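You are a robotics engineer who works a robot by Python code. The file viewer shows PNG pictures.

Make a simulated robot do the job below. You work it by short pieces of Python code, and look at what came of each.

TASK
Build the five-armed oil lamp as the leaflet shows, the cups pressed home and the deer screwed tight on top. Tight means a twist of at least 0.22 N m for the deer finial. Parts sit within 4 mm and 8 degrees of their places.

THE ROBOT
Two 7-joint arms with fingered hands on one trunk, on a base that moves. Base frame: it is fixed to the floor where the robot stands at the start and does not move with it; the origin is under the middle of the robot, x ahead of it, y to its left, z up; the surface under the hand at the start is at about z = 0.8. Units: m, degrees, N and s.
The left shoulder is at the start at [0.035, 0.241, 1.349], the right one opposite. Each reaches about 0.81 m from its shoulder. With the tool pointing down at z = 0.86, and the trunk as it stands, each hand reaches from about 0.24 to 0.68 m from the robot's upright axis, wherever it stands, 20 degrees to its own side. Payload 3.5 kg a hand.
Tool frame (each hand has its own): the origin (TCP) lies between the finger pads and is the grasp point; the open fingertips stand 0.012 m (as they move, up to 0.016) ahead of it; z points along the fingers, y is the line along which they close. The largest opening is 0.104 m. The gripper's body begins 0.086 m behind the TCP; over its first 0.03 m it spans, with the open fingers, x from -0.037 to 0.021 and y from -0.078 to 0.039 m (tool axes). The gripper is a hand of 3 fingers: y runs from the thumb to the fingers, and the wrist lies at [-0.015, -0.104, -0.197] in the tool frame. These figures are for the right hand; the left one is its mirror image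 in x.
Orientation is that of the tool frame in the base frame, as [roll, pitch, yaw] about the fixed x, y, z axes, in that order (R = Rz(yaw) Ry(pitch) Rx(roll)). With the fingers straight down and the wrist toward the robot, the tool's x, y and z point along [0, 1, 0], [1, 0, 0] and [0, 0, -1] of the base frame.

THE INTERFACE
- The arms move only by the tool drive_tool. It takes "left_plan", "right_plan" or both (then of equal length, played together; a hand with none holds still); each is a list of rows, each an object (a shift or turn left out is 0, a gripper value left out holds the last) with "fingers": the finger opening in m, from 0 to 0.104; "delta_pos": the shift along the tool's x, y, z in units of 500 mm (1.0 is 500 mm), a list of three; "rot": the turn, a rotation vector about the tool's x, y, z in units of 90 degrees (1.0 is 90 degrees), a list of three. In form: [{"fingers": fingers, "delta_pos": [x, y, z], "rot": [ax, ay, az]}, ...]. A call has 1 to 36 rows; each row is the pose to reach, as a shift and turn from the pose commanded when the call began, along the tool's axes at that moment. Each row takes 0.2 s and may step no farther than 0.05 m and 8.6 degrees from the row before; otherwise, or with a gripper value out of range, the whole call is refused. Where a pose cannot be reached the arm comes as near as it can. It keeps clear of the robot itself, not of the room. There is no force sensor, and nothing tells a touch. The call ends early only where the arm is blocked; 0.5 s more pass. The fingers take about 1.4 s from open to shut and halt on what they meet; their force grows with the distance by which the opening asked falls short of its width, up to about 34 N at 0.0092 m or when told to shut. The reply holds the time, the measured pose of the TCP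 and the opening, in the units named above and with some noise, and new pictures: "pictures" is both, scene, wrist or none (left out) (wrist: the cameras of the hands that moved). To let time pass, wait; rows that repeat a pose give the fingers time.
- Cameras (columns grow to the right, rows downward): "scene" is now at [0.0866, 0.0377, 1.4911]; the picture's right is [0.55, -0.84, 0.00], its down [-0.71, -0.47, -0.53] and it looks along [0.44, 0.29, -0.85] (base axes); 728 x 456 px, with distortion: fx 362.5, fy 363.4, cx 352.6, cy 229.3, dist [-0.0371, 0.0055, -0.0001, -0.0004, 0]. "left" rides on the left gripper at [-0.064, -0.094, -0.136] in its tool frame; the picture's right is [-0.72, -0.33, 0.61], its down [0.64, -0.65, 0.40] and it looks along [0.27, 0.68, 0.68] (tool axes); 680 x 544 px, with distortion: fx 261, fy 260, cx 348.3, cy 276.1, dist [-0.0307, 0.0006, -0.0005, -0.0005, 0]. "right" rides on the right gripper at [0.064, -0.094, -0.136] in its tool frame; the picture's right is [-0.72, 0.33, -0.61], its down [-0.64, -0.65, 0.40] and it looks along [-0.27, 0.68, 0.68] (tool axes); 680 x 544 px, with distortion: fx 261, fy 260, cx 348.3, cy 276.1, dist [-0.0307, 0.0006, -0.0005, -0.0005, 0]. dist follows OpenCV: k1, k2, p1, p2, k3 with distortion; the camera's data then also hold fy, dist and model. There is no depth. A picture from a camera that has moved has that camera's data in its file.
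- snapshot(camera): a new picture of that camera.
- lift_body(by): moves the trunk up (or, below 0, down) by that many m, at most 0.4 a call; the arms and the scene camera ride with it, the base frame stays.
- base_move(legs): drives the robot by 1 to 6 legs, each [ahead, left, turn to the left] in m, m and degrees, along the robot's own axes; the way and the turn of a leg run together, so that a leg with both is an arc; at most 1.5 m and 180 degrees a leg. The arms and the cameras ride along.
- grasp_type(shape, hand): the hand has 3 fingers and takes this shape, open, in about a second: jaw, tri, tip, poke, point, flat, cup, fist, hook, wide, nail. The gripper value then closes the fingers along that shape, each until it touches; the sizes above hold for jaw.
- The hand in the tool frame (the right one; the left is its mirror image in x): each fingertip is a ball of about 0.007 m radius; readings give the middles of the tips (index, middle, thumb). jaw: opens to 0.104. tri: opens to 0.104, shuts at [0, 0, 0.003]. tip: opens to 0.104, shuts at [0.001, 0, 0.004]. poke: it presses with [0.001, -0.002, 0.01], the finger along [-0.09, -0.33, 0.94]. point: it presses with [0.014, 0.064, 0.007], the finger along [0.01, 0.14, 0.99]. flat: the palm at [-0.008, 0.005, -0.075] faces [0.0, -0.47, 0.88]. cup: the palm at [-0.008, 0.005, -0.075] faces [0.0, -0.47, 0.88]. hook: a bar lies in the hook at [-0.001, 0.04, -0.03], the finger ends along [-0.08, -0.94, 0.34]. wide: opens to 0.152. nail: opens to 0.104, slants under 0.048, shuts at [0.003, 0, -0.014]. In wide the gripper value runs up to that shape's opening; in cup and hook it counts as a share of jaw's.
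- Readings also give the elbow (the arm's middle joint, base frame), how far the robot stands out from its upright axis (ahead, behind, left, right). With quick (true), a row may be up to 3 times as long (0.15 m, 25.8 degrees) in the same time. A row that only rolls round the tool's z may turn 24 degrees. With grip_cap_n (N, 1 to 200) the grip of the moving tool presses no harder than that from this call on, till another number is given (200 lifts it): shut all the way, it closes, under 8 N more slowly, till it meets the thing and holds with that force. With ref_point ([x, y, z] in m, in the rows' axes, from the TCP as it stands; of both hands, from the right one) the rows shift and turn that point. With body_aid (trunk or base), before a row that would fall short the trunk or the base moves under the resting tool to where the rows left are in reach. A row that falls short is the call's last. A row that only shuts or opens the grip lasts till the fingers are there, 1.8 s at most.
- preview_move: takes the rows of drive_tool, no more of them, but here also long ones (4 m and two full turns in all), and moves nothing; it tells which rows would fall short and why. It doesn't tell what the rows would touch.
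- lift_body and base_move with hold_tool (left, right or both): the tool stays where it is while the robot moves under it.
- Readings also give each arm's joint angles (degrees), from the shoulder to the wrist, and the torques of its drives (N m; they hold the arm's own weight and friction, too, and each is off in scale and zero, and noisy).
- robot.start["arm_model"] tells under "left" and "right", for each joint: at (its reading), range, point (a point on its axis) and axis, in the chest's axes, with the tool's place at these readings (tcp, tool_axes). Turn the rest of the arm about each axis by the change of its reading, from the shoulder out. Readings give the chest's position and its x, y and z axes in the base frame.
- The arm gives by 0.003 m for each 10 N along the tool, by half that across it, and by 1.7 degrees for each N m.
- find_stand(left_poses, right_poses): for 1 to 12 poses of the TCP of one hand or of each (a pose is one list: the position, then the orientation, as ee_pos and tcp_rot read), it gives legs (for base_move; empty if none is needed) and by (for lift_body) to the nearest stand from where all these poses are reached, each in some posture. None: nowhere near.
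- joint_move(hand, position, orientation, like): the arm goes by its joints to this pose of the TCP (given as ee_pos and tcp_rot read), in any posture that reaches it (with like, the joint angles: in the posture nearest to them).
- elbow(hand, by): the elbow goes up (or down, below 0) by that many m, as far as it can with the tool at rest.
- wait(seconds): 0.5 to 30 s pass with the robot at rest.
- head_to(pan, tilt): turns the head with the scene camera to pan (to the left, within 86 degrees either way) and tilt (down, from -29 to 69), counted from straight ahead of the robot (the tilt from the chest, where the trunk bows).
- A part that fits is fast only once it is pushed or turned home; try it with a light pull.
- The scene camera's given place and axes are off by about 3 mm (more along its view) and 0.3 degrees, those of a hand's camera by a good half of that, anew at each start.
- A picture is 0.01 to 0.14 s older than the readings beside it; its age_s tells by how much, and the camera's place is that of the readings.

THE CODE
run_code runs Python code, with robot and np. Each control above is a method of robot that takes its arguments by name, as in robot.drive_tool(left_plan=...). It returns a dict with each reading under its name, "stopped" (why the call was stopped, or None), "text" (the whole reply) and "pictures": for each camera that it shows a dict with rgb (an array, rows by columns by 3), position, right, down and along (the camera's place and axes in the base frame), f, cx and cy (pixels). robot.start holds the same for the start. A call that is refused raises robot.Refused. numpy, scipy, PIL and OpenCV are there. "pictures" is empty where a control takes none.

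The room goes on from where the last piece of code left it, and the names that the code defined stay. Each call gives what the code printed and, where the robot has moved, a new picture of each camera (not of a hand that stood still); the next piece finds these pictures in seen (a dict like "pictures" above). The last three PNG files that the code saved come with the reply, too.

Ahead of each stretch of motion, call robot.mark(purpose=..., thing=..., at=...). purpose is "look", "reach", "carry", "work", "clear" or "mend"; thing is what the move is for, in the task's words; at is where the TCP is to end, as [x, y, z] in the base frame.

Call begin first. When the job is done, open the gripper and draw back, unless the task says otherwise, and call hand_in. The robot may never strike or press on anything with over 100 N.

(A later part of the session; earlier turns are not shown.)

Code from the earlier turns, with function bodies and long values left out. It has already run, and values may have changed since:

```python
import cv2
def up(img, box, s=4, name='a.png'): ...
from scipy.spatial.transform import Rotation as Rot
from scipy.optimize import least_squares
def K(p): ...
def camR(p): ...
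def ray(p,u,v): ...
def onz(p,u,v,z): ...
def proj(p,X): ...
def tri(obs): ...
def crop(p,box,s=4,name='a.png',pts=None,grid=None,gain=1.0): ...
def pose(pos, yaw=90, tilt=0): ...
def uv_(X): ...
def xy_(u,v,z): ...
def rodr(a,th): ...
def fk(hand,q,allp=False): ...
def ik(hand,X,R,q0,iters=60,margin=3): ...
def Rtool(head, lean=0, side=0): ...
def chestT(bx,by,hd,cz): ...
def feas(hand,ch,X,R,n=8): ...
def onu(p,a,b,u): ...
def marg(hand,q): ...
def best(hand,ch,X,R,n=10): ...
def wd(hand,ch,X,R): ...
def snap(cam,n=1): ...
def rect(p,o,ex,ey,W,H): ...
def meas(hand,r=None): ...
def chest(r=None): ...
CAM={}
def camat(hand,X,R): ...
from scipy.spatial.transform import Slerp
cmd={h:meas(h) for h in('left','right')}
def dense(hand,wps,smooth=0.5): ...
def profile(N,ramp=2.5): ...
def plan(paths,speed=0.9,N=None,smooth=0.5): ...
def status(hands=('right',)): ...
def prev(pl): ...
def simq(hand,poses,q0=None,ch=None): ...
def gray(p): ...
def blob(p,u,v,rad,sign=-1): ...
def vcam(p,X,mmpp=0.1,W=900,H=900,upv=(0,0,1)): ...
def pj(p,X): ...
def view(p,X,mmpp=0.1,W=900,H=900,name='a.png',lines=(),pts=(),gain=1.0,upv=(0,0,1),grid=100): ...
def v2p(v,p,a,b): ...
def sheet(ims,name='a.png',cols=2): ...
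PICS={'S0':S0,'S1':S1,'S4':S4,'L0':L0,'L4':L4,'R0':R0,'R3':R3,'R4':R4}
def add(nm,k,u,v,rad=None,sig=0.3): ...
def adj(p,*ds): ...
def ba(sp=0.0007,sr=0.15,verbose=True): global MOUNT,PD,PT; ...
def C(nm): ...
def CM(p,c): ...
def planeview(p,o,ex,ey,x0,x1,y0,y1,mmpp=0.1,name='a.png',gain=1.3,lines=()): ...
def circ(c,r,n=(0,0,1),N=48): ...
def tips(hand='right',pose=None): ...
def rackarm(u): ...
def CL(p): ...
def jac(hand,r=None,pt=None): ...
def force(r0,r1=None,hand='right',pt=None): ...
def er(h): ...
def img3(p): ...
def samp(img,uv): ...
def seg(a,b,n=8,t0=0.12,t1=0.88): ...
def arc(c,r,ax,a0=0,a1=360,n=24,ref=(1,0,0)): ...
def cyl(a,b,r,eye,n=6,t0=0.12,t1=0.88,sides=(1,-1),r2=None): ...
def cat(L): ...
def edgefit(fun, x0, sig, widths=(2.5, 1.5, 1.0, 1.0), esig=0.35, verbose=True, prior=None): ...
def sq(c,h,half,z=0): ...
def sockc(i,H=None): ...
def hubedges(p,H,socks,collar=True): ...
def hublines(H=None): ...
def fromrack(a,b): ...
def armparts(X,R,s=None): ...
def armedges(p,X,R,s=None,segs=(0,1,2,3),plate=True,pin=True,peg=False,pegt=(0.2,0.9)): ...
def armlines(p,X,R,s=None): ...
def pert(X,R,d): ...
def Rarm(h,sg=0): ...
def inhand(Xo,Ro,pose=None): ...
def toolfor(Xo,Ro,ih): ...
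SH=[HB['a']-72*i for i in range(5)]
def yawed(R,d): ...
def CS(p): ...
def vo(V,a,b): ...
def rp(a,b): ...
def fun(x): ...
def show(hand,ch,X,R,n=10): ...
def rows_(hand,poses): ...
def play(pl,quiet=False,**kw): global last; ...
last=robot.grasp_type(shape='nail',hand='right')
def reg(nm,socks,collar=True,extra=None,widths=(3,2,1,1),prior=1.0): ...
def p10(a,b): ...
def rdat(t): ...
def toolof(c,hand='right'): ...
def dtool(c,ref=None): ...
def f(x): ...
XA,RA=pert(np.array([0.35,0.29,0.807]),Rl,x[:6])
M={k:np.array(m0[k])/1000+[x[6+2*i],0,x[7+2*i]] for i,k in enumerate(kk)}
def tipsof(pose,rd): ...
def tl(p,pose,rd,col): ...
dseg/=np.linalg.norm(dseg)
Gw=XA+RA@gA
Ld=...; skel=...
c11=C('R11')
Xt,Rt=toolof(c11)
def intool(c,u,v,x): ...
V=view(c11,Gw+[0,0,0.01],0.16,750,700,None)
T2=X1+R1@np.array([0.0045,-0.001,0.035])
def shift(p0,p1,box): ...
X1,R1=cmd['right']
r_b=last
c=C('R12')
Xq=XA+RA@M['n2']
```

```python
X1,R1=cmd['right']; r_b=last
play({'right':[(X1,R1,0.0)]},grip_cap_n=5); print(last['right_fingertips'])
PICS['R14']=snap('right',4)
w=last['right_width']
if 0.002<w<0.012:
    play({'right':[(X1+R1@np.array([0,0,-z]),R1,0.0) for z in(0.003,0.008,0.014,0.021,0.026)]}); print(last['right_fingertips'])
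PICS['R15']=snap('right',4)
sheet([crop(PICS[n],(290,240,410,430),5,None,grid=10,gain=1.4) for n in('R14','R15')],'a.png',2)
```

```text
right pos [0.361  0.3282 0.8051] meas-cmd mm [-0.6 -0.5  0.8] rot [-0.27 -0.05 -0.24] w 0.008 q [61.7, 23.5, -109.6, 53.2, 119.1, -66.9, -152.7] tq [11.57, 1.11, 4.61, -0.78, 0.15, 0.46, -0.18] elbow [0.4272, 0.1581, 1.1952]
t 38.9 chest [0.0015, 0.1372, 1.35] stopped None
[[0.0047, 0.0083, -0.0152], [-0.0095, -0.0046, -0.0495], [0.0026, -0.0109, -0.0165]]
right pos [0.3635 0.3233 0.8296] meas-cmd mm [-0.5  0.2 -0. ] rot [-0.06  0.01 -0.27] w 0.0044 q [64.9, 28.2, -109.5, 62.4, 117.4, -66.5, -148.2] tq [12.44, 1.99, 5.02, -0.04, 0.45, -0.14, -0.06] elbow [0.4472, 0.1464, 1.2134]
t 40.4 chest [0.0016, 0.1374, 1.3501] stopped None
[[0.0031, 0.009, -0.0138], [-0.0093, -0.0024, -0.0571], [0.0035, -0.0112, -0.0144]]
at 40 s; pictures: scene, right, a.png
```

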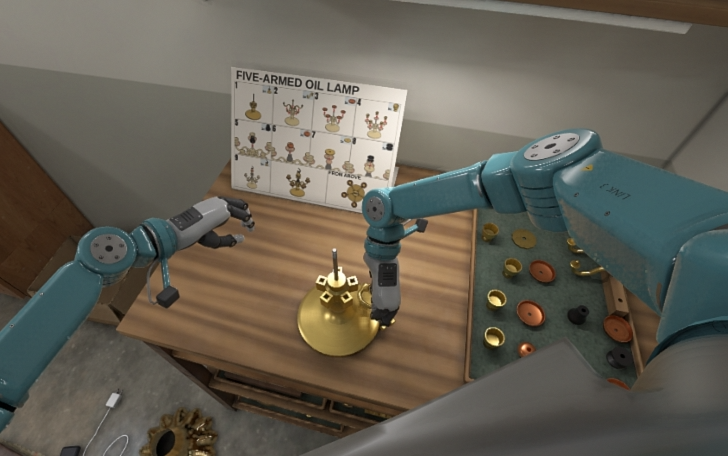

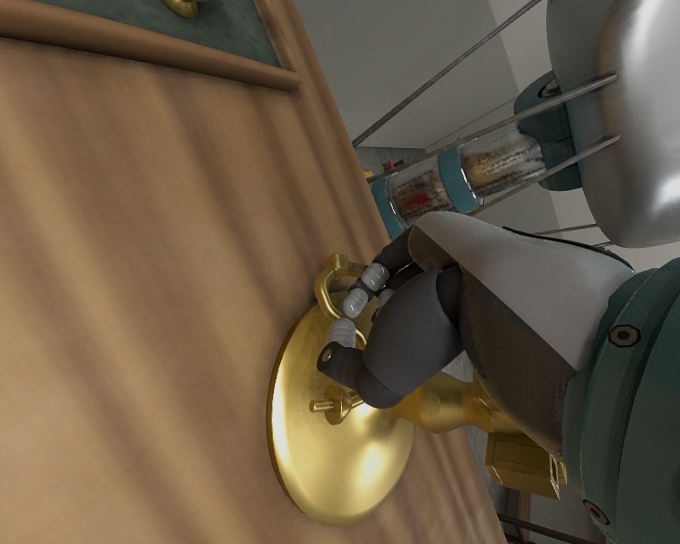

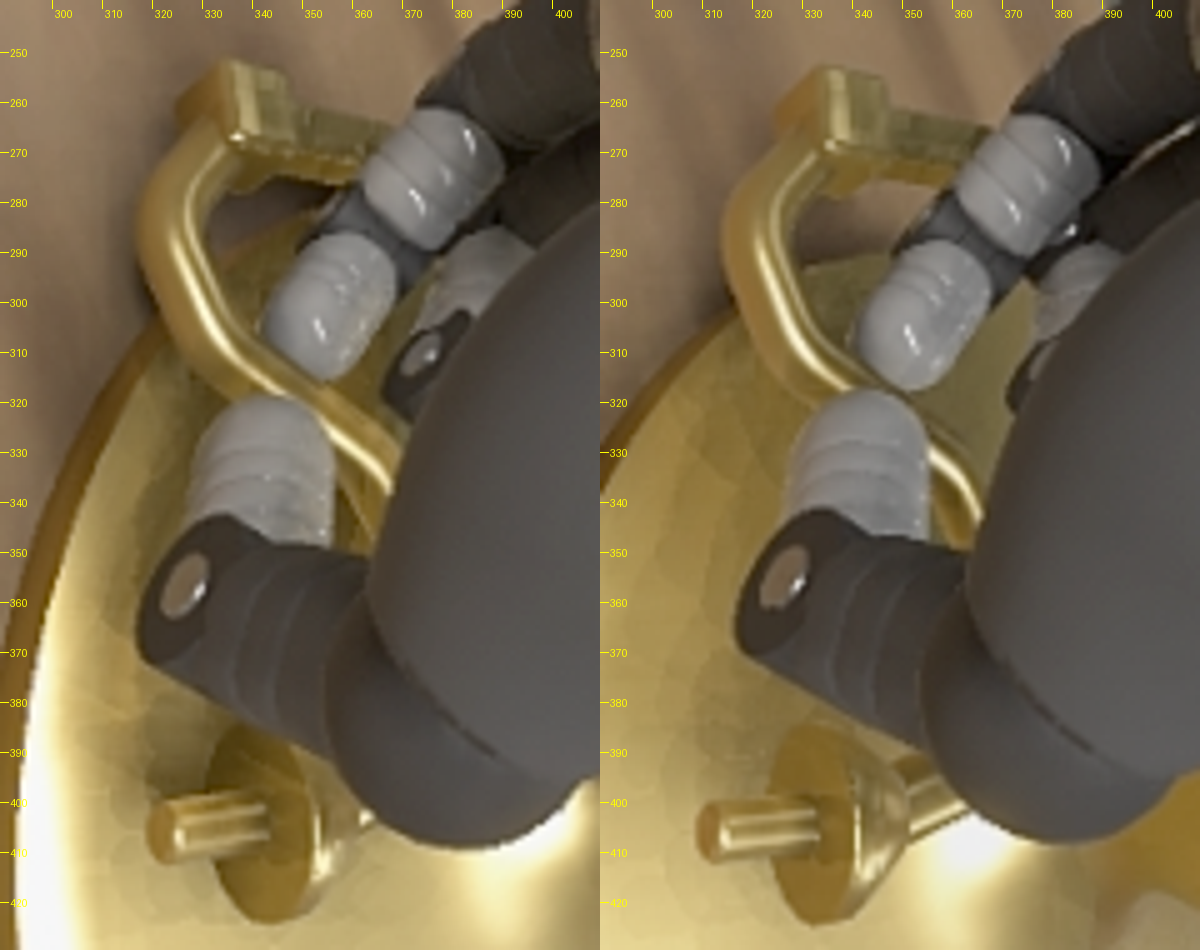

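```python
rs_=robot.snapshot(camera='right'); print(rs_['taken'])
PICS['R16']=snap('right',4)
print(shift(PICS['R15'],PICS['R16'],(305,392,335,418)),shift(PICS['R15'],PICS['R16'],(320,248,350,280)))
c=C('R15');Sd=snap('scene',4);Ld=snap('left',5)
sheet([view(CL(Ld),Gw+[0,0,0.03],0.18,800,600,None,gain=1.3)['im'],view(CS(Sd),Gw+[0,0,0.03],0.18,800,600,None,gain=1.3)['im']],'a.png',2)
```

```text
(array([-0.01,  0.  ], dtype=float32), 1.0) (array([-0.,  0.], dtype=float32), 1.0)
at 40 s; pictures: a.png
```

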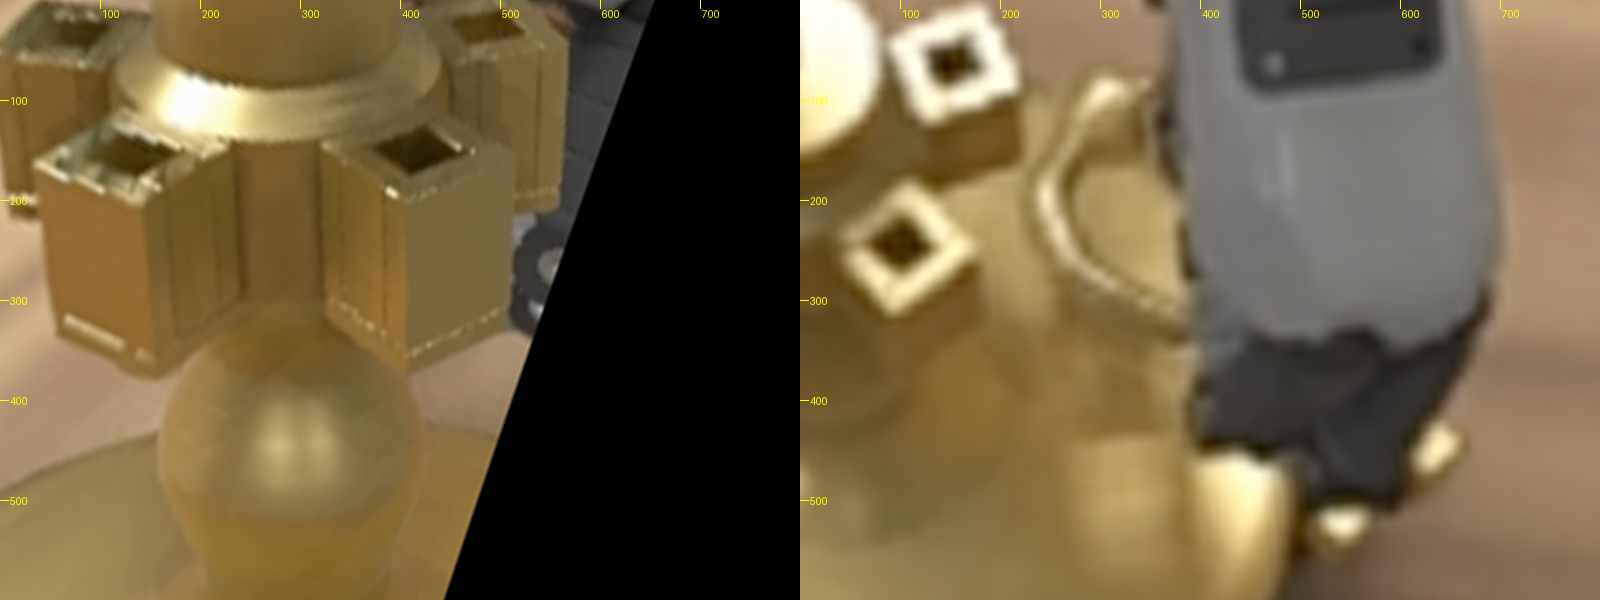

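```python
X1,R1=cmd['right']; T3=xy_(0.435,0.09,0.818); R3_=Rtool(215,0,0)
robot.mark(purpose='mend',thing='the fallen lamp arm',at=T3.tolist())
pl=plan({'right':[(X1*0.5+T3*0.5+[0,0,0.006],Slerp([0,1],Rot.from_matrix([R1,R3_]))([0.4])[0].as_matrix()),(T3,R3_)]},speed=0.45,smooth=0.3)
print(len(pl['right']))
play(pl); print(last['right_fingertips'])
PICS['R16']=snap('right',4)
sheet([crop(PICS[n],(280,240,400,430),5,None,grid=10,gain=1.4) for n in('R15','R16')],'a.png',2)
```

```text
7
right pos [0.3812 0.2279 0.8172] meas-cmd mm [-0.8  1.2 -0.8] rot [-0.2   0.11  0.1 ] w 0.0042 q [65.1, 35.8, -116.4, 71.3, 114.7, -66.3, -136.2] tq [11.35, 2.86, 4.58, 0.31, 0.35, -0.36, -0.03] elbow [0.468, 0.1084, 1.2232]
t 42.1 chest [0.0016, 0.1374, 1.3503] stopped None
[[0.0041, 0.0077, -0.0135], [-0.0093, -0.0024, -0.0571], [0.0035, -0.0112, -0.0144]]
at 42 s; pictures: scene, right, a.png
```

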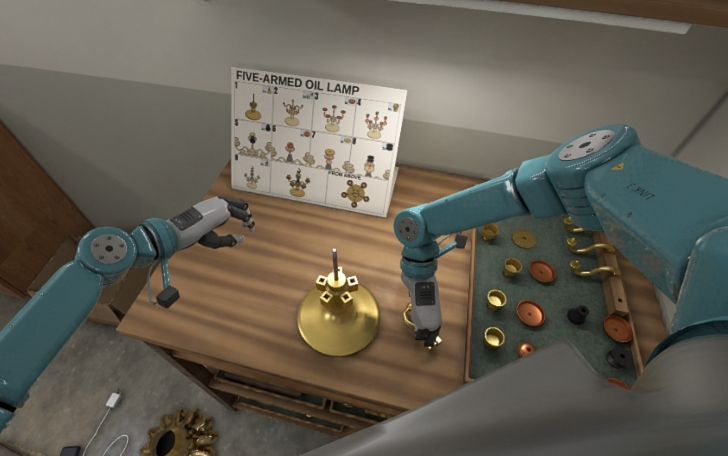

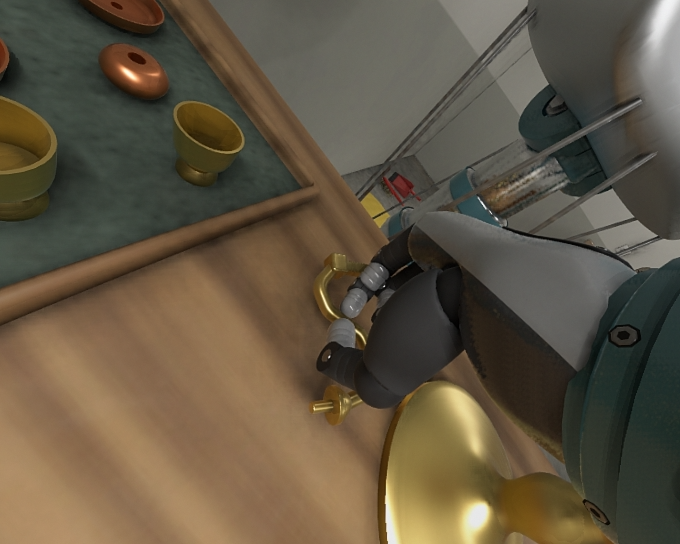

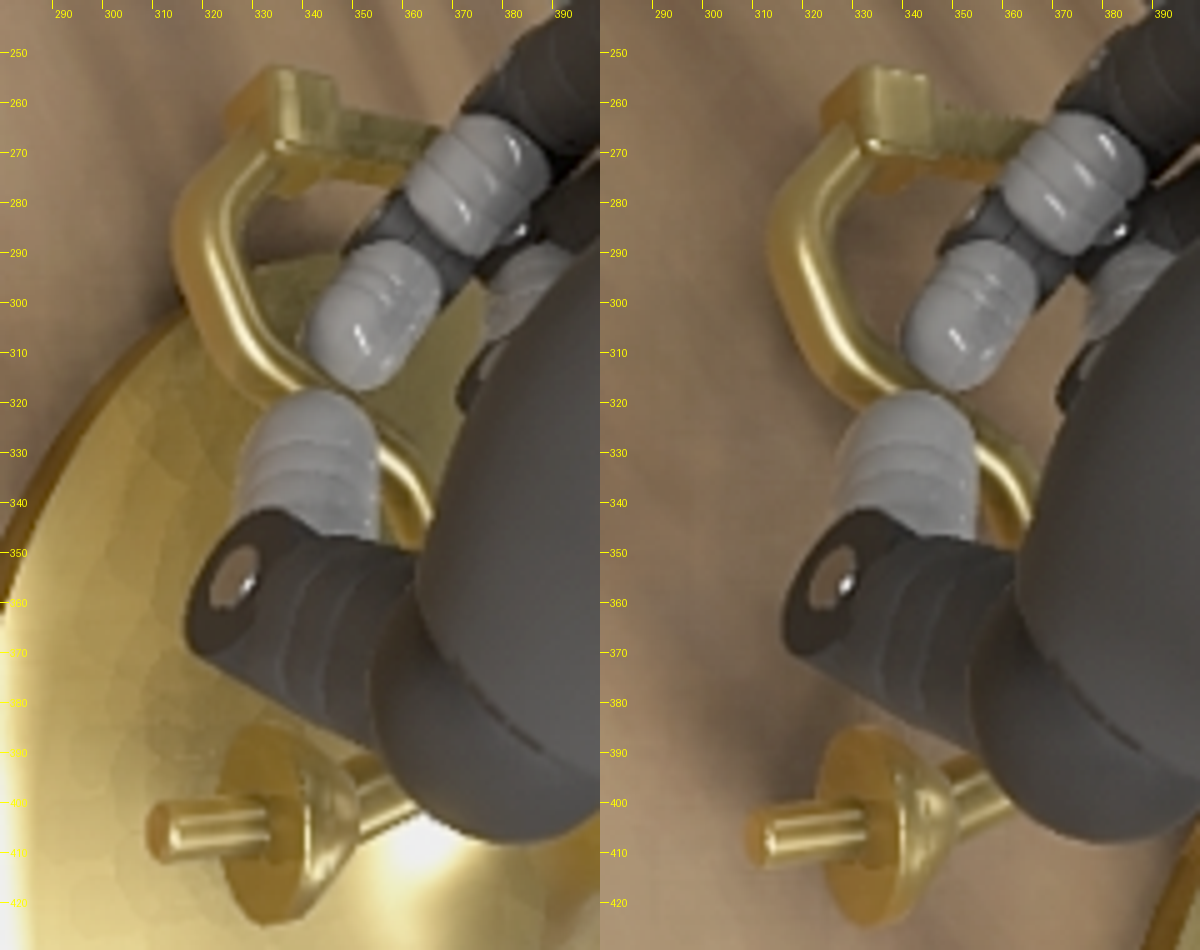

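```python
last=robot.wait(seconds=2); print(last['time'],last['right_width'],last['right_fingertips'])
PICS['R17']=snap('right',4)
for a,b in(('R15','R16'),('R16','R17')):
    print([shift(PICS[a],PICS[b],bx) for bx in[(305,395,335,416),(320,248,350,278),(312,280,335,312),(326,317,355,345),(340,288,368,316)]])
```

```text
44.1 0.0042 [[0.0041, 0.0077, -0.0135], [-0.0093, -0.0024, -0.0571], [0.0035, -0.0112, -0.0144]]
[(array([-0.72,  0.62], dtype=float32), 0.735), (array([-1.27, -0.11], dtype=float32), 0.731), (array([-1.57, -0.41], dtype=float32), 0.955), (array([-0.46,  0.27], dtype=float32), 0.914), (array([-0.65,  0.09], dtype=float32), 0.951)]
[(array([0.01, 0.03], dtype=float32), 0.999), (array([0.02, 0.01], dtype=float32), 0.998), (array([-0.03, -0.01], dtype=float32), 1.0), (array([-0.02,  0.01], dtype=float32), 1.0), (array([-0.01, -0.01], dtype=float32), 1.0)]
at 44 s; pictures: scene
```

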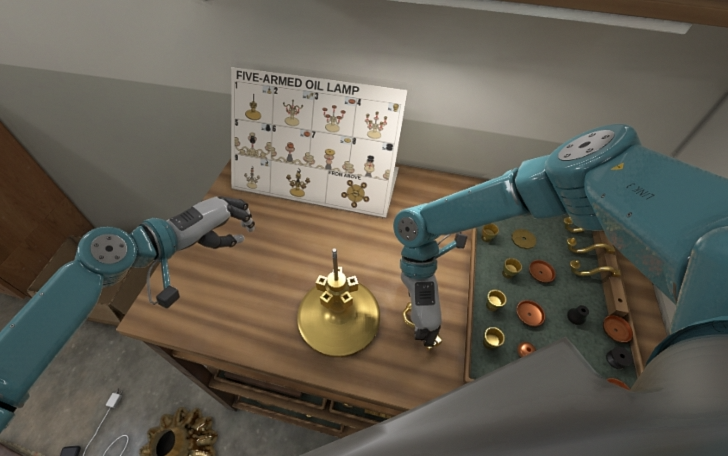

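```python
X1,R1=cmd['right']; r_b=last
robot.mark(purpose='mend',thing='the fallen lamp arm',at=(X1-[0,0,0.024]).tolist())
play({'right':[(X1-[0,0,z],R1,0.0) for z in(0.004,0.009,0.013,0.016)]}); print(R1.T@force(r_b)[0],last['right_fingertips'])
PICS['R18']=snap('right',4)
sheet([crop(PICS[n],(280,240,400,430),5,None,grid=10,gain=1.4) for n in('R17','R18')],'a.png',2)
```

```text
right pos [0.3826 0.2265 0.8003] meas-cmd mm [ 0.6 -0.2 -1.7] rot [-0.17  0.25  0.1 ] w 0.0038 q [62.4, 33.8, -115.5, 66.5, 115.0, -66.3, -138.8] tq [10.77, 2.37, 4.51, 0.16, 0.39, -0.28, -0.07] elbow [0.4585, 0.1127, 1.2073]
t 45.2 chest [0.0016, 0.1373, 1.3503] stopped None
[-0.1169 -0.123  -0.4673] [[0.0041, 0.0077, -0.0135], [-0.0093, -0.0024, -0.0571], [0.0035, -0.0112, -0.0144]]
at 45 s; pictures: scene, right, a.png
```

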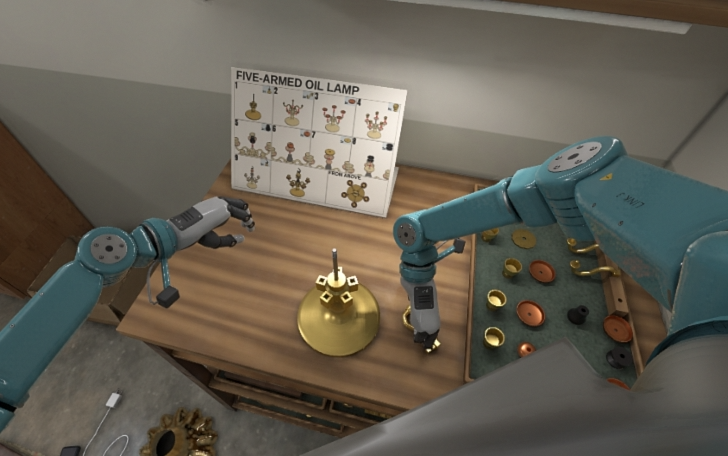

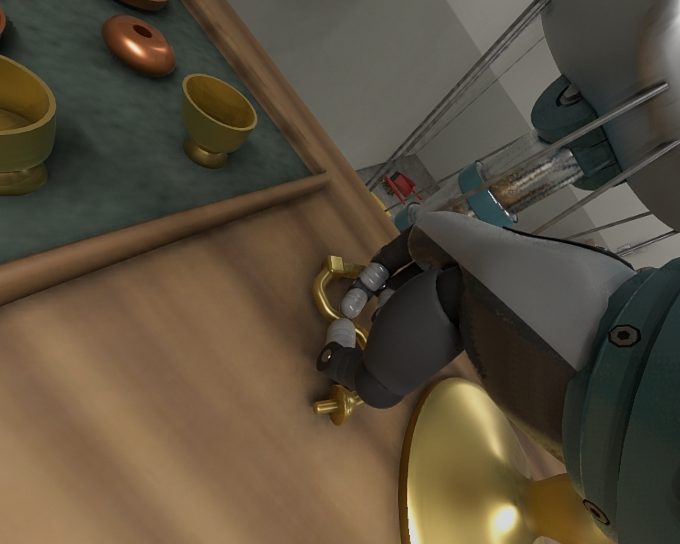

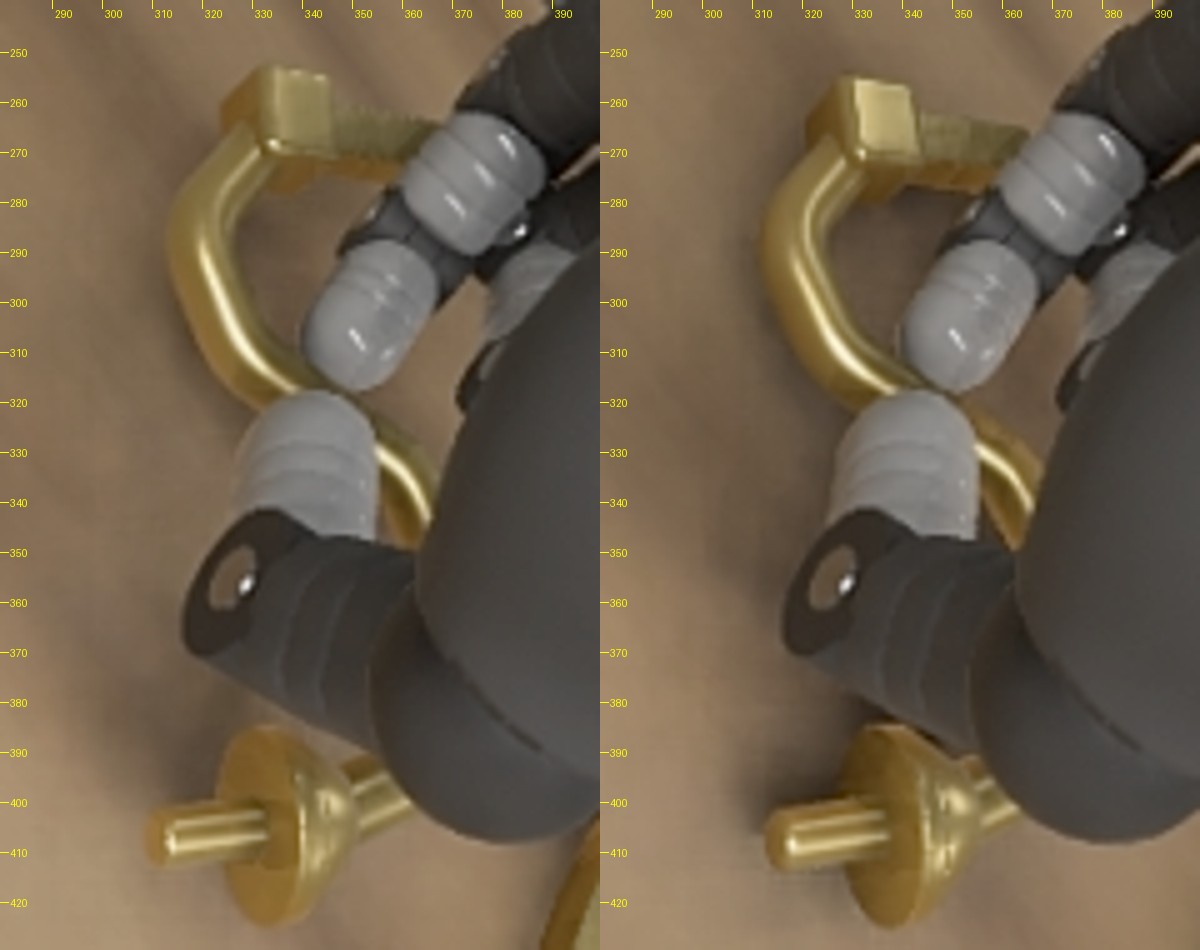

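```python
X1,R1=cmd['right']; r_b=last
play({'right':[(X1-[0,0,0.001],R1,0.0),(X1-[0,0,0.001],R1,0.017)]},quiet=True)
PICS['R19']=snap('right',3); r_b=last; X1=cmd['right'][0]
play({'right':[(X1+R1@np.array([0.0015,0,z]),R1,0.017) for z in(0.003,0.006,0.008)]}); print(R1.T@force(r_b)[0],last['right_fingertips'])
PICS['R20']=snap('right',4)
c=C('R19');Xq=toolof(c)[0]+R1@np.array([0.03,0.008,-0.008]); print('expected',pj(c,Xq-R1@np.array([0.0015,0,0.008]))-pj(c,Xq))
sheet([crop(PICS[n],(280,240,400,430),5,None,grid=10,gain=1.4) for n in('R19','R20')],'a.png',2)
```

```text
right pos [0.3818 0.2262 0.7928] meas-cmd mm [-1.1  0.7 -0.2] rot [-0.25  0.19  0.1 ] w 0.0169 q [61.2, 32.8, -115.1, 64.3, 115.0, -66.2, -139.8] tq [9.57, 2.42, 4.12, -0.43, 0.23, -0.11, -0.15] elbow [0.4534, 0.1162, 1.2014]
t 47.7 chest [0.0014, 0.1373, 1.3504] stopped None
[-0.1016 -0.2053 -2.1097] [[0.0025, 0.0161, -0.0138], [-0.0072, -0.0039, -0.0469], [0.0036, -0.0164, -0.0149]]
expected [ 8.6907 -3.4148]
at 48 s; pictures: scene, right, a.png
```

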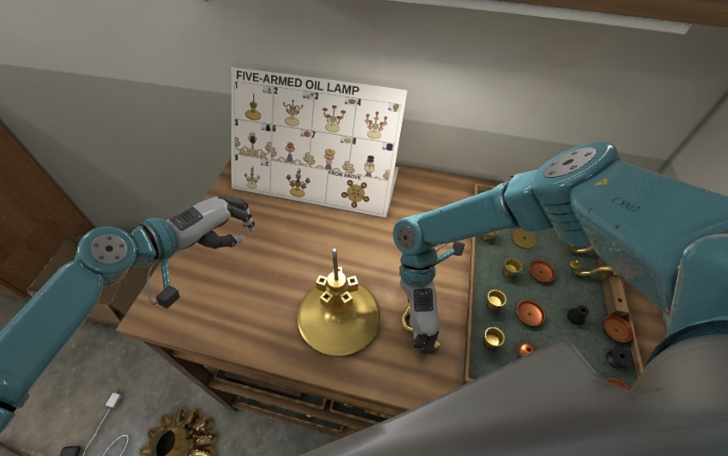

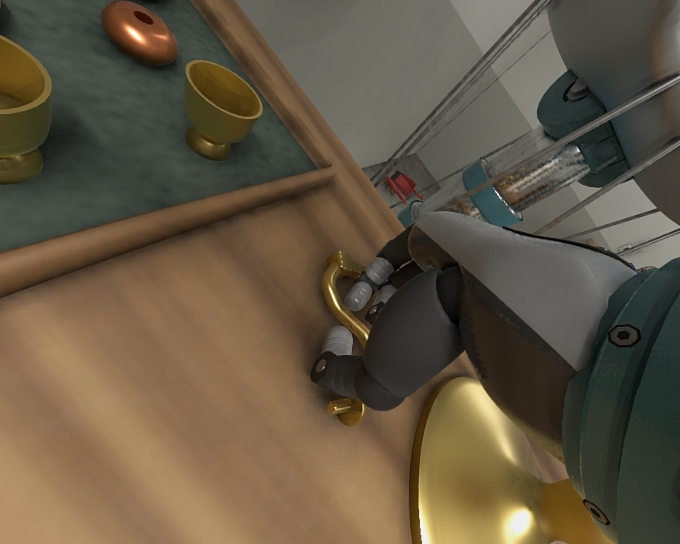

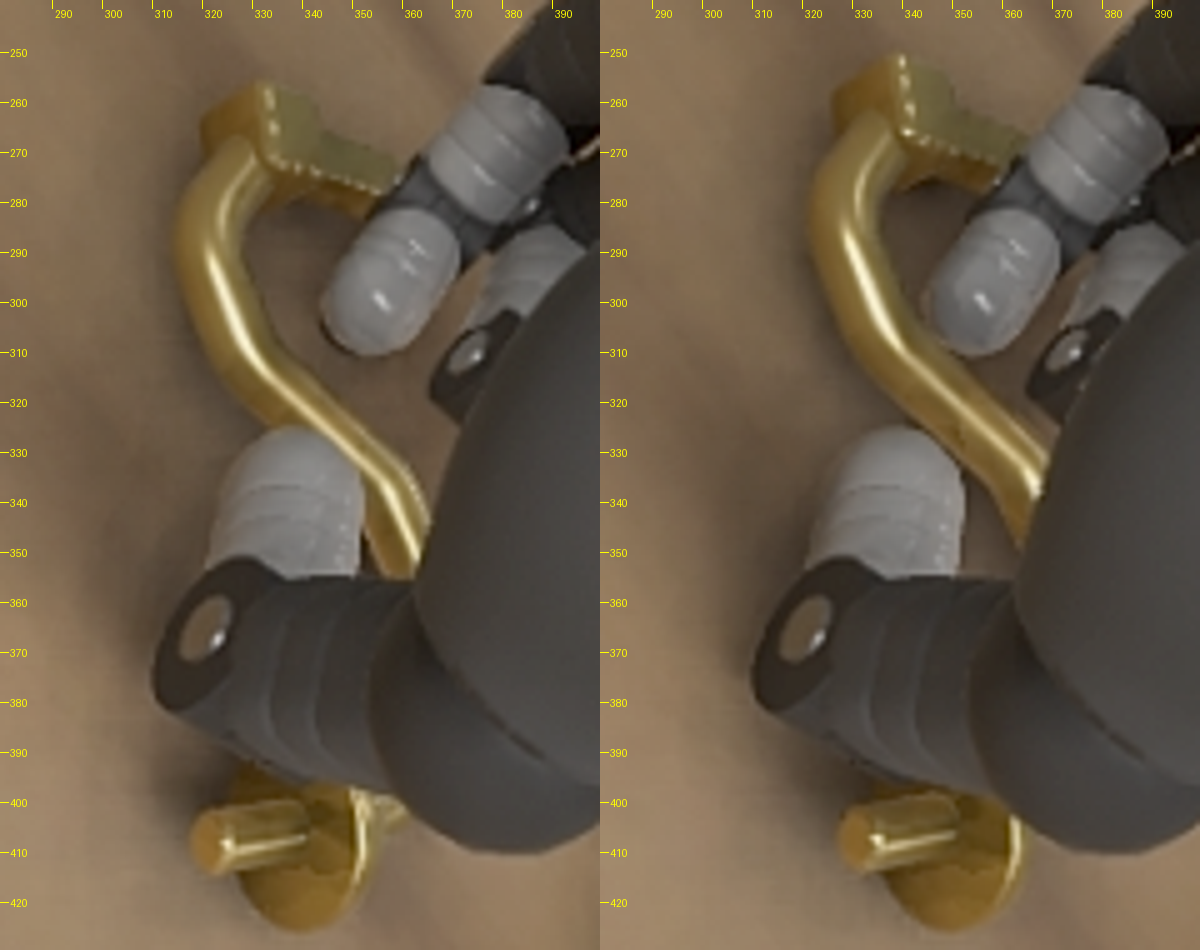

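```python
SHP=np.r_[np.array([(86.3,4.5),(82.8,-9),(65,-16),(47,-7.5),(33.7,13.5),(17.4,19.3),(3,7.5)]).ravel(),86.5,15,4.5,9.7,2.8,12.8,3.5,19,5.5,10.5]/1000
SHPsig=np.r_[[0.001]*14,0.001,0.001,0.0002,0.0003,0.0003,0.0007,0.0004,0.001,0.0006,0.001]
def boxE(X,R,hx,z0,z1,eye,vis=None,n=5,sil=False):
    # visible edges of a box (arm frame)
    e=R.T@(eye-X); lo=np.array([-hx,-hx,z0]);hi=np.array([hx,hx,z1]); L=[]
    for a in range(3):
        b,c=(a+1)%3,(a+2)%3
        for sb in(0,1):
            for sc in(0,1):
                vb=(e[b]>hi[b]) if sb else (e[b]<lo[b]); vc=(e[c]>hi[c]) if sc else (e[c]<lo[c])
                p0=lo.copy();p1=lo.copy();p1[a]=hi[a]
                for p_ in(p0,p1): p_[b]=hi[b] if sb else lo[b]; p_[c]=hi[c] if sc else lo[c]
                L.append(((a,sb,sc),bool(vb),bool(vc),X+R@p0,X+R@p1))
    return L
def armE(p,X,R,s,segs=(),plate=None,pin=False,blk=(),peg=(),pegt=(0.15,0.9)):
    A=armparts(X,R,s);eye=p['position'];L=[]
    for k in segs:
        k,t0,t1,sd=(k if isinstance(k,tuple) else (k,0.15,0.85,(1,-1)))
        L.append(cyl(A['nodes'][k],A['nodes'][k+1],A['tr'],eye,6,t0,t1,sd))
    if plate is not None: L.append(arc(A['plate'],A['pr'],A['ax'],plate[0],plate[1],20,ref=R[:,0]))
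    if pin: L.append(cyl(A['plate'],A['pin'],A['nr'],eye,6,0.25,0.85))
    for key,vb,vc,a,b in boxE(X,R,s[22],0,s[23],eye):
        if key in blk: L.append(seg(a,b,5,0.2,0.8))
    for key,vb,vc,a,b in boxE(X,R,s[20],-s[21],0,eye):
        if key in peg: L.append(seg(b,a,8,*pegt) if key[0]==2 else seg(a,b,4,0.25,0.75))
    return cat(L)
def armlines(p,X,R,s=None):
    s=SHP if s is None else s
    A=armparts(X,R,s);eye=p['position'];L=[circ(A['plate'],A['pr'],A['ax']),circ(A['pin'],A['nr'],A['ax'])]
    for k in range(6):
        for sd in(1,-1): L.append(cyl(A['nodes'][k],A['nodes'][k+1],A['tr'],eye,2,0,1,(sd,))[0])
    for sd in(1,-1): L.append(cyl(A['plate'],A['pin'],A['nr'],eye,2,0,1,(sd,))[0])
    for key,vb,vc,a,b in boxE(X,R,s[22],0,s[23],eye)+boxE(X,R,s[20],-s[21],0,eye):
        if vb or vc: L.append((np.array([a,b]),(255,0,255)))
    return L
def ptfit(obs,X0,R0_,sp=0.01,sr=20):
    def f(x):
        X,R=pert(X0,R0_,x); return np.r_[np.concatenate([(pj(c,X+R@np.array(m))-q)/0.5 for c,m,q in obs]),x[:3]/sp,x[3:]/np.radians(sr)]
    s=least_squares(f,np.zeros(6),x_scale=0.001); print('pt rms px',np.sqrt(np.mean(s.fun[:-6]**2))*.5); return pert(X0,R0_,s.x)
def guess(c):
    X,R=toolof(c); Rg=R@np.array([dseg,np.cross([0,-1,0],dseg),[0,-1,0]]); return X+R@np.array([0.003,-0.001,-0.011])-Rg@(M['n4']+0.0145*dseg),Rg
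c17,c20=C('R17'),C('R20')
P17=ptfit([(c17,(0.0865,0,0.0278),(311.5,407)),(c17,(0.0865,0,0.015),(331.5,405)),(c17,(-0.0055,0.0055,0.0105),(332.5,252.5)),(c17,(-0.0055,0.0055,0),(345,254)),(c17,(0.0055,0.0055,0),(346,270)),(c17,(0.0174,0,0.0193),(320.5,286)),(c17,(0.0337,0,0.0135),(329.5,313.5))],*guess(c17))
P20=ptfit([(c20,(0.0865,0,0.0278),(331,408)),(c20,(0.0865,0,0.015),(348,405.5)),(c20,(-0.0055,0.0055,0.0105),(339.5,250.5)),(c20,(-0.0055,0.0055,0),(348.5,256)),(c20,(0.0174,0,0.0193),(328.5,283)),(c20,(0.0337,0,0.0135),(338,310)),(c20,(0.047,0,-0.0075),(366,337))],*guess(c20))
sheet([view(c,P_[0]+P_[1]@np.array([0.043,0,0.005]),0.12,1000,600,None,gain=1.3,lines=armlines(c,*P_),upv=P_[1][:,2])['im'] for c,P_ in((c17,P17),(c20,P20),(c11,(XA,RA)))],'a.png',1)
for c,P_ in((c17,P17),(c20,P20)):
    X,R=toolof(c); print([(R.T@(P_[0]+P_[1]@M[k]-X)*1000).round(1) for k in('n4','n3')],P_[1][:,1])
```

```text
pt rms px 0.8819045913681886
pt rms px 1.1856893945004487
[array([-10.6,   1. ,  -7.2]), array([13.9, -0.6, -8.1])] [0.0814 0.1173 0.9898]
[array([-11.2,  -2.3, -16.3]), array([ 13.3,  -2. , -18.6])] [-0.1502  0.0151  0.9885]
at 48 s; pictures: a.png
```

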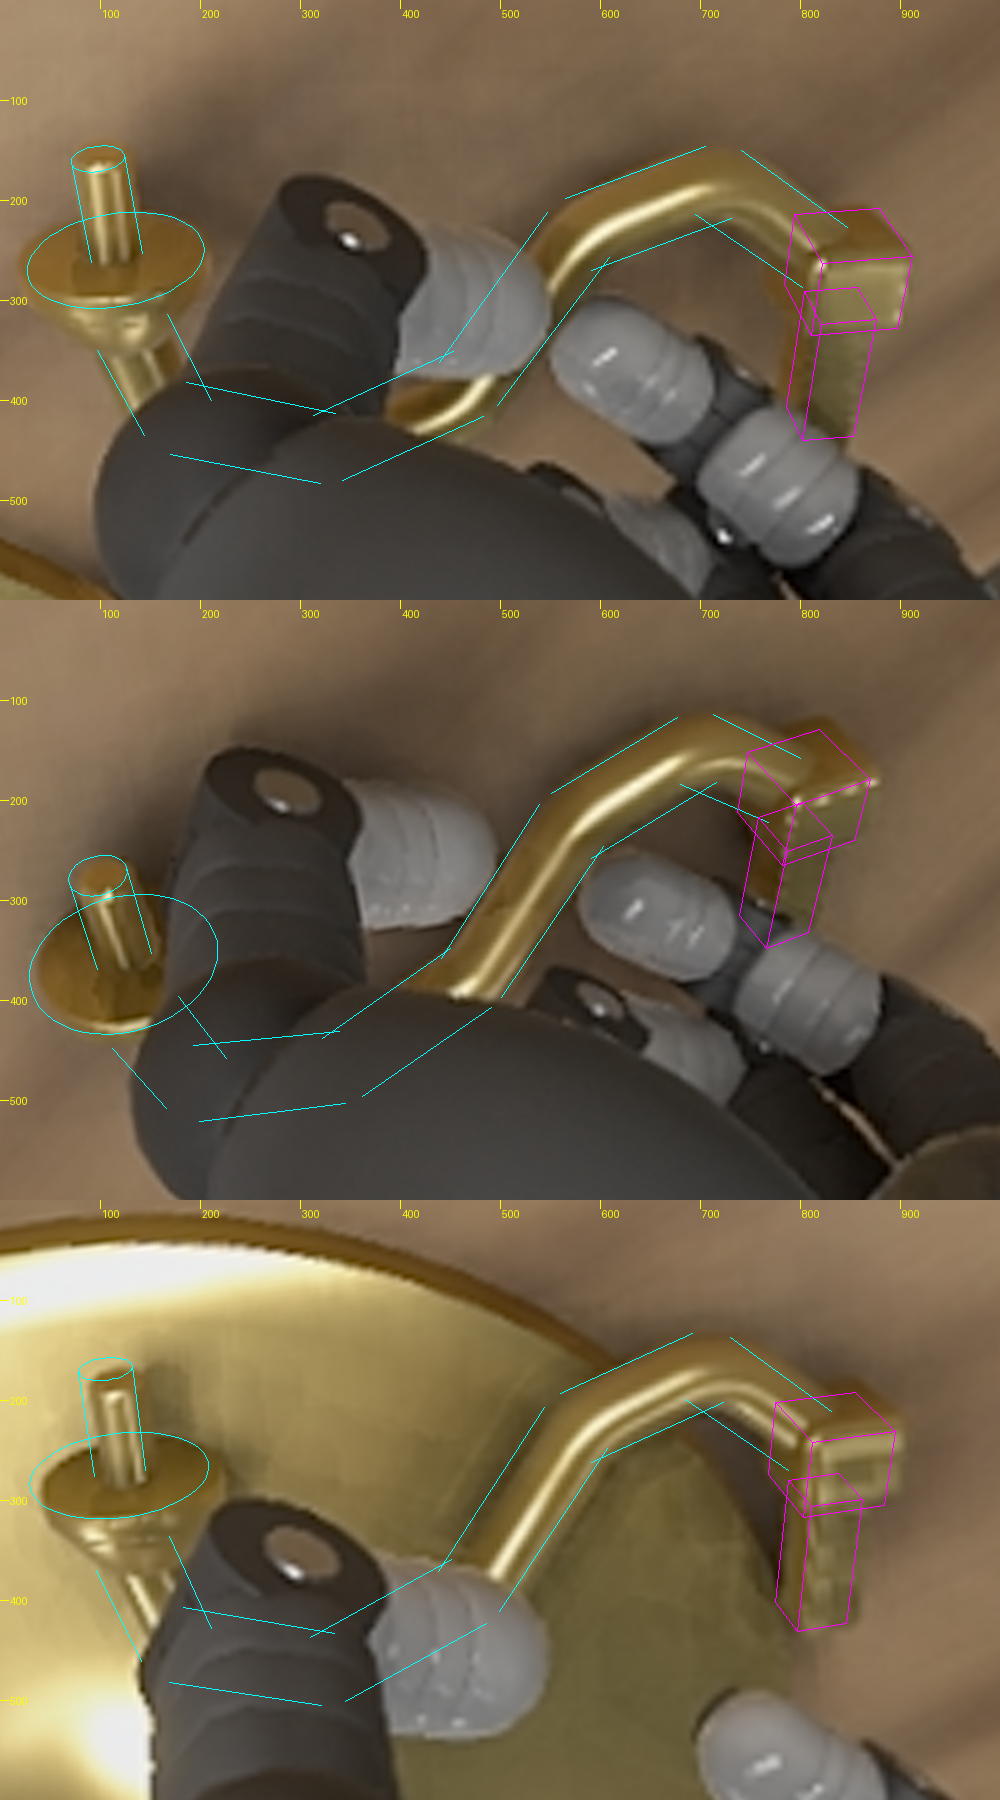

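```python
X1,R1=cmd['right']; r_b=last
play({'right':[(X1,R1,0.0)]},grip_cap_n=7); print(last['right_fingertips'])
PICS['R21']=snap('right',4)
if 0.003<last['right_width']<0.012:
    play({'right':[(X1+[0,0,z],R1,0.0) for z in(0.003,0.008,0.014,0.021,0.027,0.03)]}); print(last['right_fingertips'])
PICS['R22']=snap('right',4)
sheet([crop(PICS[n],(280,240,400,430),5,None,grid=10,gain=1.4) for n in('R21','R22')],'a.png',2)
```

```text
right pos [0.381  0.2249 0.7936] meas-cmd mm [-1.9 -0.6  0.6] rot [-0.25  0.19  0.1 ] w 0.0081 q [61.2, 32.8, -115.2, 64.5, 115.0, -66.2, -139.7] tq [11.09, 3.45, 4.02, -0.44, -0.05, 0.32, -0.1] elbow [0.4534, 0.1162, 1.2014]
t 48.5 chest [0.0012, 0.1371, 1.3504] stopped None
[[0.0022, 0.0089, -0.014], [-0.0072, -0.0039, -0.0469], [0.0021, -0.0121, -0.0152]]
right pos [0.3818 0.2251 0.8227] meas-cmd mm [-1.1 -0.4 -0.3] rot [-0.11  0.16  0.1 ] w 0.0043 q [66.3, 36.7, -117.3, 73.0, 114.9, -66.1, -135.8] tq [11.05, 2.76, 4.75, 0.16, 0.44, -0.35, -0.06] elbow [0.4723, 0.1079, 1.2229]
t 50.0 chest [0.0016, 0.1374, 1.3496] stopped None
[[0.0038, 0.0085, -0.0139], [-0.0081, -0.0027, -0.0589], [0.0018, -0.0109, -0.0143]]
at 50 s; pictures: scene, right, a.png
```

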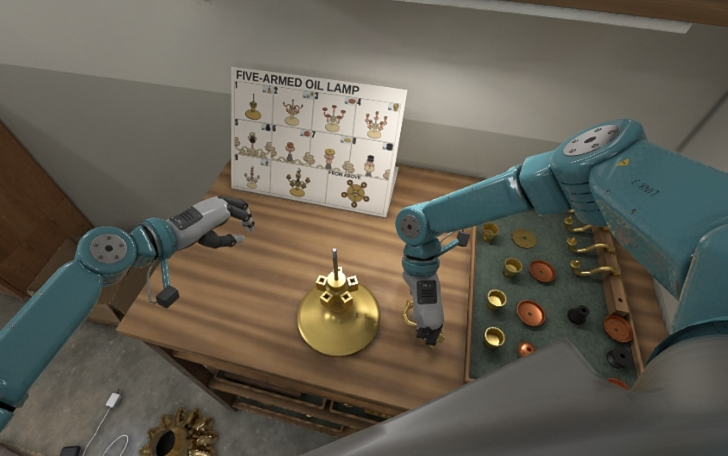

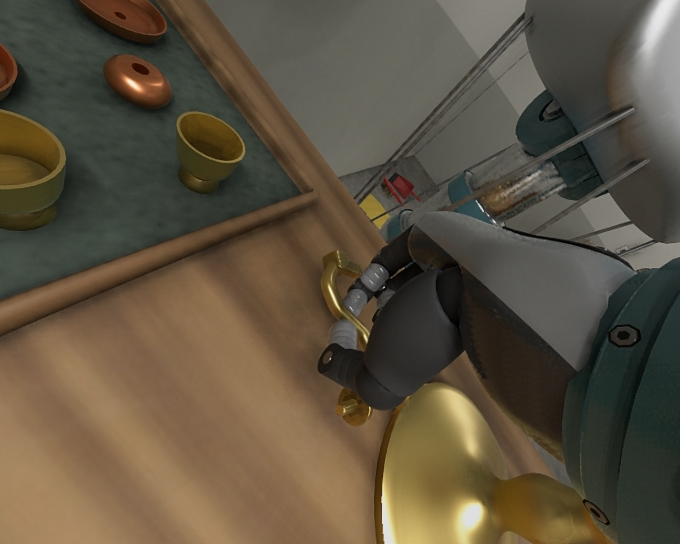

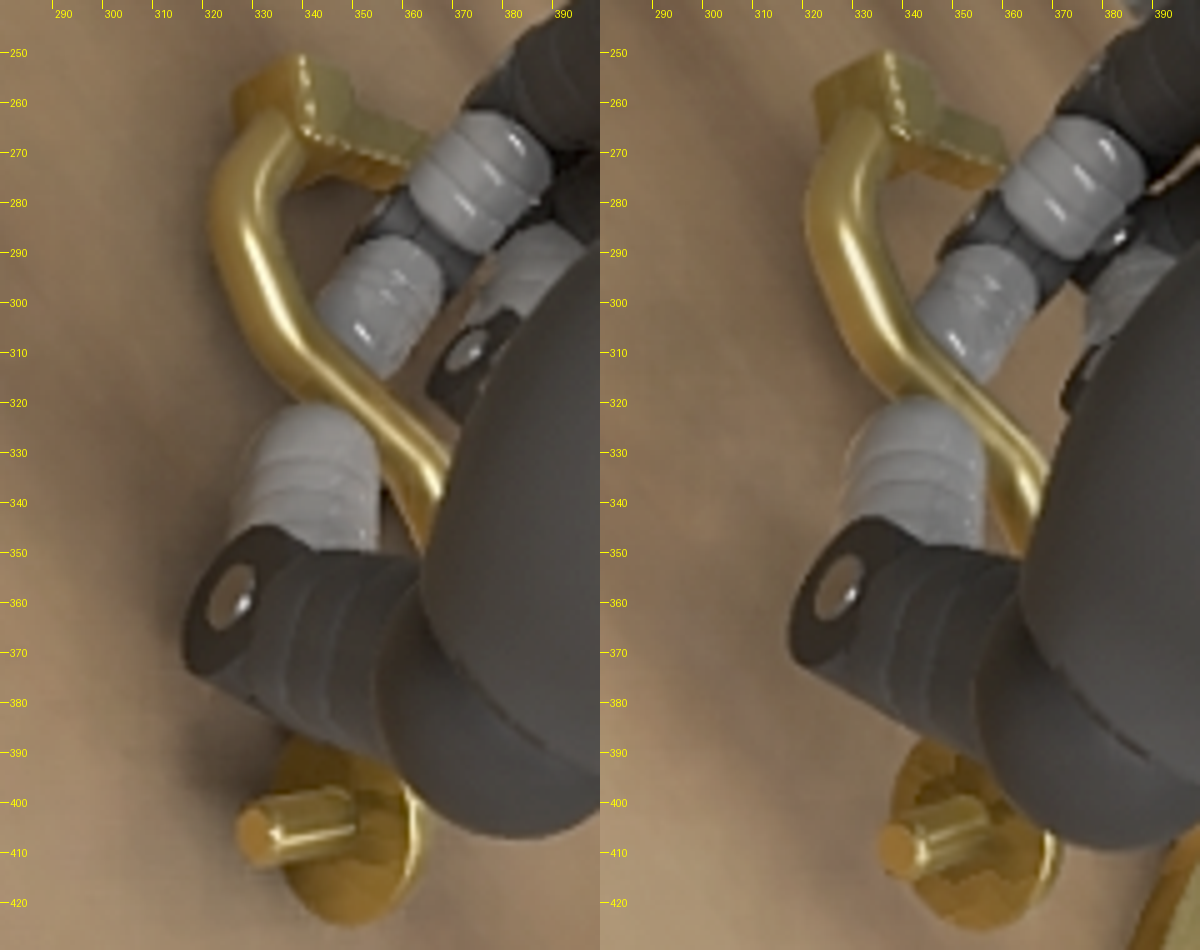

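```python
c22=C('R22')
P22=ptfit([(c22,(0.0865,0,0.0278),(338.5,409.5)),(c22,(0.0865,0,0.015),(354.5,405)),(c22,(-0.0055,0.0055,0.0105),(337,250)),(c22,(-0.0055,0.0055,0),(346,256)),(c22,(0.0055,0.0055,0.0105),(339,266)),(c22,(0.0174,0,0.0193),(327.5,283)),(c22,(0.0337,0,0.0135),(338,310)),(c22,(0.047,0,-0.0075),(365,338))],*guess(c22))
X,R=toolof(c22); IH=(R.T@(P22[0]-X),R.T@P22[1]); print(IH,[(R.T@(P22[0]+P22[1]@M[k]-X)*1000).round(1) for k in('n4','n3')])
XT,RT=toolfor(sockc(3)+[0,0,0.019+0.012],Rarm(SH[3]),IH); print(XT,RT)
wr=lambda X,R:X+R@np.array([-0.015,-0.1044,-0.1973]); cmr=lambda X,R:X+R@CAM['right'][0]
print('wrist',wr(XT,RT),'cam',cmr(XT,RT),show('right',chest(),XT,RT))
X1,R1=cmd['right']
Rmid=Rtool(40,0,0); print('rest angle',np.degrees(Rot.from_matrix(RT@Rmid.T).as_rotvec()))
Rh=Slerp([0,1],Rot.from_matrix([Rmid,RT]))
PRE=XT+0.03*er(SH[3])+0.03*er(SH[3]+90)+[0,0,0.02]
pl=plan({'right':[(xy_(0.45,0.085,0.835),Rtool(150)),(xy_(0.47,0.085,0.845),Rtool(90)),(xy_(0.47,0.085,0.87),Rh([0.12])[0].as_matrix()),(xy_(0.44,0.10,0.93),Rh([0.6])[0].as_matrix()),(xy_(0.42,0.12,0.965),RT)]},speed=0.75,smooth=0.8)
prev({'right':pl['right']+[(XT,RT,0),(XT-[0,0,0.03],RT,0)]})
for (X,R,f),(q,e,el) in list(zip(pl['right'],simq('right',pl['right'])))[::4]: print(uv_(X),'wr',uv_(wr(X,R)),'cam',uv_(cmr(X,R)),q.round(0),round(e,3))
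print(uv_(XT))
```

```text
pt rms px 1.2819919386362535
(array([ 0.022 ,  0.0318, -0.0143]), array([[-0.5663, -0.1406,  0.8121],
       [-0.8198,  0.1977, -0.5374],
       [-0.0849, -0.9701, -0.2272]])) [array([-10.5,  -2.8, -16.6]), array([ 13.8,  -3.1, -20.2])]
[0.2825 0.3309 0.9558] [[ 0.0883  0.4982 -0.8625]
 [ 0.5767  0.6804  0.4521]
 [ 0.8121 -0.5374 -0.2272]]
wrist [0.3994 0.162  1.0445] cam [0.3587 0.2427 1.0894] ('0.388', [[0, 50, -37, 108, 89, -26, 49], [12, 57, -54, 108, 97, -15, 48], [-13, 13, 3, 108, 68, -67, 38]])
rest angle [28.939  71.3249 -9.426 ]
42 rows; every row is in reach
right fingertips at the last pose, as now bent (base frame): [[0.299, 0.333, 0.927], [0.33, 0.298, 0.933], [0.29, 0.318, 0.936]]
[0.4358 0.0885 0.8233] wr [0.5332 0.129  1.0206] cam [0.5427 0.0494 0.9592] [  66.   37. -117.   73.  115.  -66. -135.] 0
[0.441  0.0872 0.8276] wr [0.5465 0.0857 1.0249] cam [0.5237 0.009  0.9636] [  64.   44. -114.   76.  122.  -57. -124.] 0
[0.4468 0.0858 0.8323] wr [0.5412 0.0389 1.0296] cam [ 0.4875 -0.0205  0.9683] [  62.   53. -112.   82.  127.  -43. -110.] 0
[0.4538 0.085  0.8369] wr [0.5186 0.0019 1.0342] cam [ 0.4445 -0.0284  0.9728] [  61.   59. -113.   90.  130.  -25.  -94.] 0
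[0.4623 0.085  0.8411] wr [ 0.4848 -0.018   1.0384] cam [ 0.4049 -0.0133  0.9771] [  70.   61. -128.   99.  130.   -1.  -72.] 0
[0.4694 0.085  0.8467] wr [ 0.4478 -0.0185  1.0439] cam [0.377  0.0206 0.9836] [  79.   58. -144.  107.  149.   24.  -66.] 0
[0.47   0.085  0.8585] wr [ 0.4197 -0.0064  1.0565] cam [0.3684 0.0612 1.0019] [  81.   56. -146.  113.  164.   41.  -55.] 0
[0.4657 0.0871 0.8779] wr [0.4105 0.0038 1.0781] cam [0.3829 0.0905 1.0346] [  81.   59. -147.  118.  164.   47.  -33.] 0.018
[0.4455 0.0974 0.9188] wr [ 0.4467 -0.0385  1.0965] cam [0.4172 0.0577 1.0893] [  89.   69. -147.  117.  164.   18.  -21.] 0.002
[0.4278 0.1122 0.9513] wr [ 0.4714 -0.0696  1.0743] cam [0.4509 0.0247 1.1038] [ 41.  78. -92. 109. 164. -10. -17.] 0
[0.3748 0.2209 0.9558]
at 50 s; pictures: scene
```

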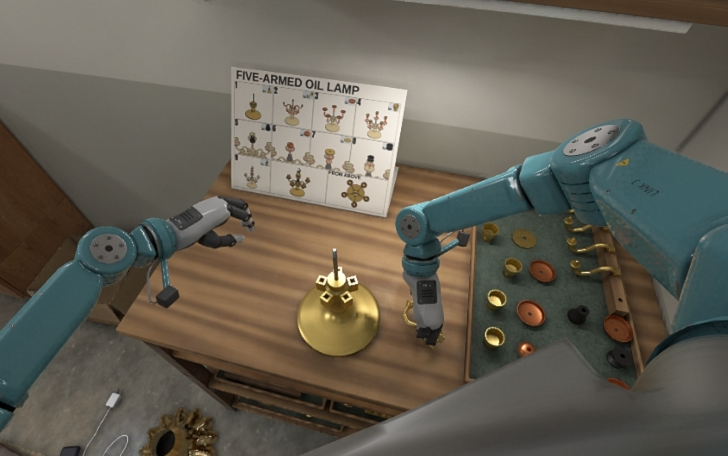

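```python
Rmid=Rtool(75,0,0); Rh=Slerp([0,1],Rot.from_matrix([Rmid,RT])); print(np.degrees(Rot.from_matrix(RT@Rmid.T).as_rotvec()))
pl=plan({'right':[(xy_(0.455,0.085,0.835),Rtool(150)),(xy_(0.47,0.085,0.85),Rmid)]},speed=0.7,smooth=0.8)
robot.mark(purpose='mend',thing='the fallen lamp arm',at=xy_(0.47,0.085,0.85).tolist())
play(pl); print(last['right_fingertips'])
PICS['R23']=snap('right',4)
sheet([crop(PICS[n],(280,240,400,430),4,None,grid=10,gain=1.4) for n in('R22','R23')],'a.png',2)
```

```text
[  6.2904  78.4535 -38.8761]
right pos [0.4174 0.2349 0.85  ] meas-cmd mm [0.7 1.5 0. ] rot [-0.1   0.03  0.  ] w 0.0037 q [72.4, 59.7, -135.7, 110.8, 161.8, 35.3, -71.9] tq [7.18, 3.55, 4.59, 1.6, -0.19, 0.39, -0.12] elbow [0.5023, -0.0069, 1.2696]
t 55.5 chest [0.0015, 0.1371, 1.3501] stopped None
[[0.0039, 0.0067, -0.0143], [-0.0081, -0.0027, -0.0589], [0.0024, -0.0124, -0.0148]]
at 56 s; pictures: scene, right, a.png
```

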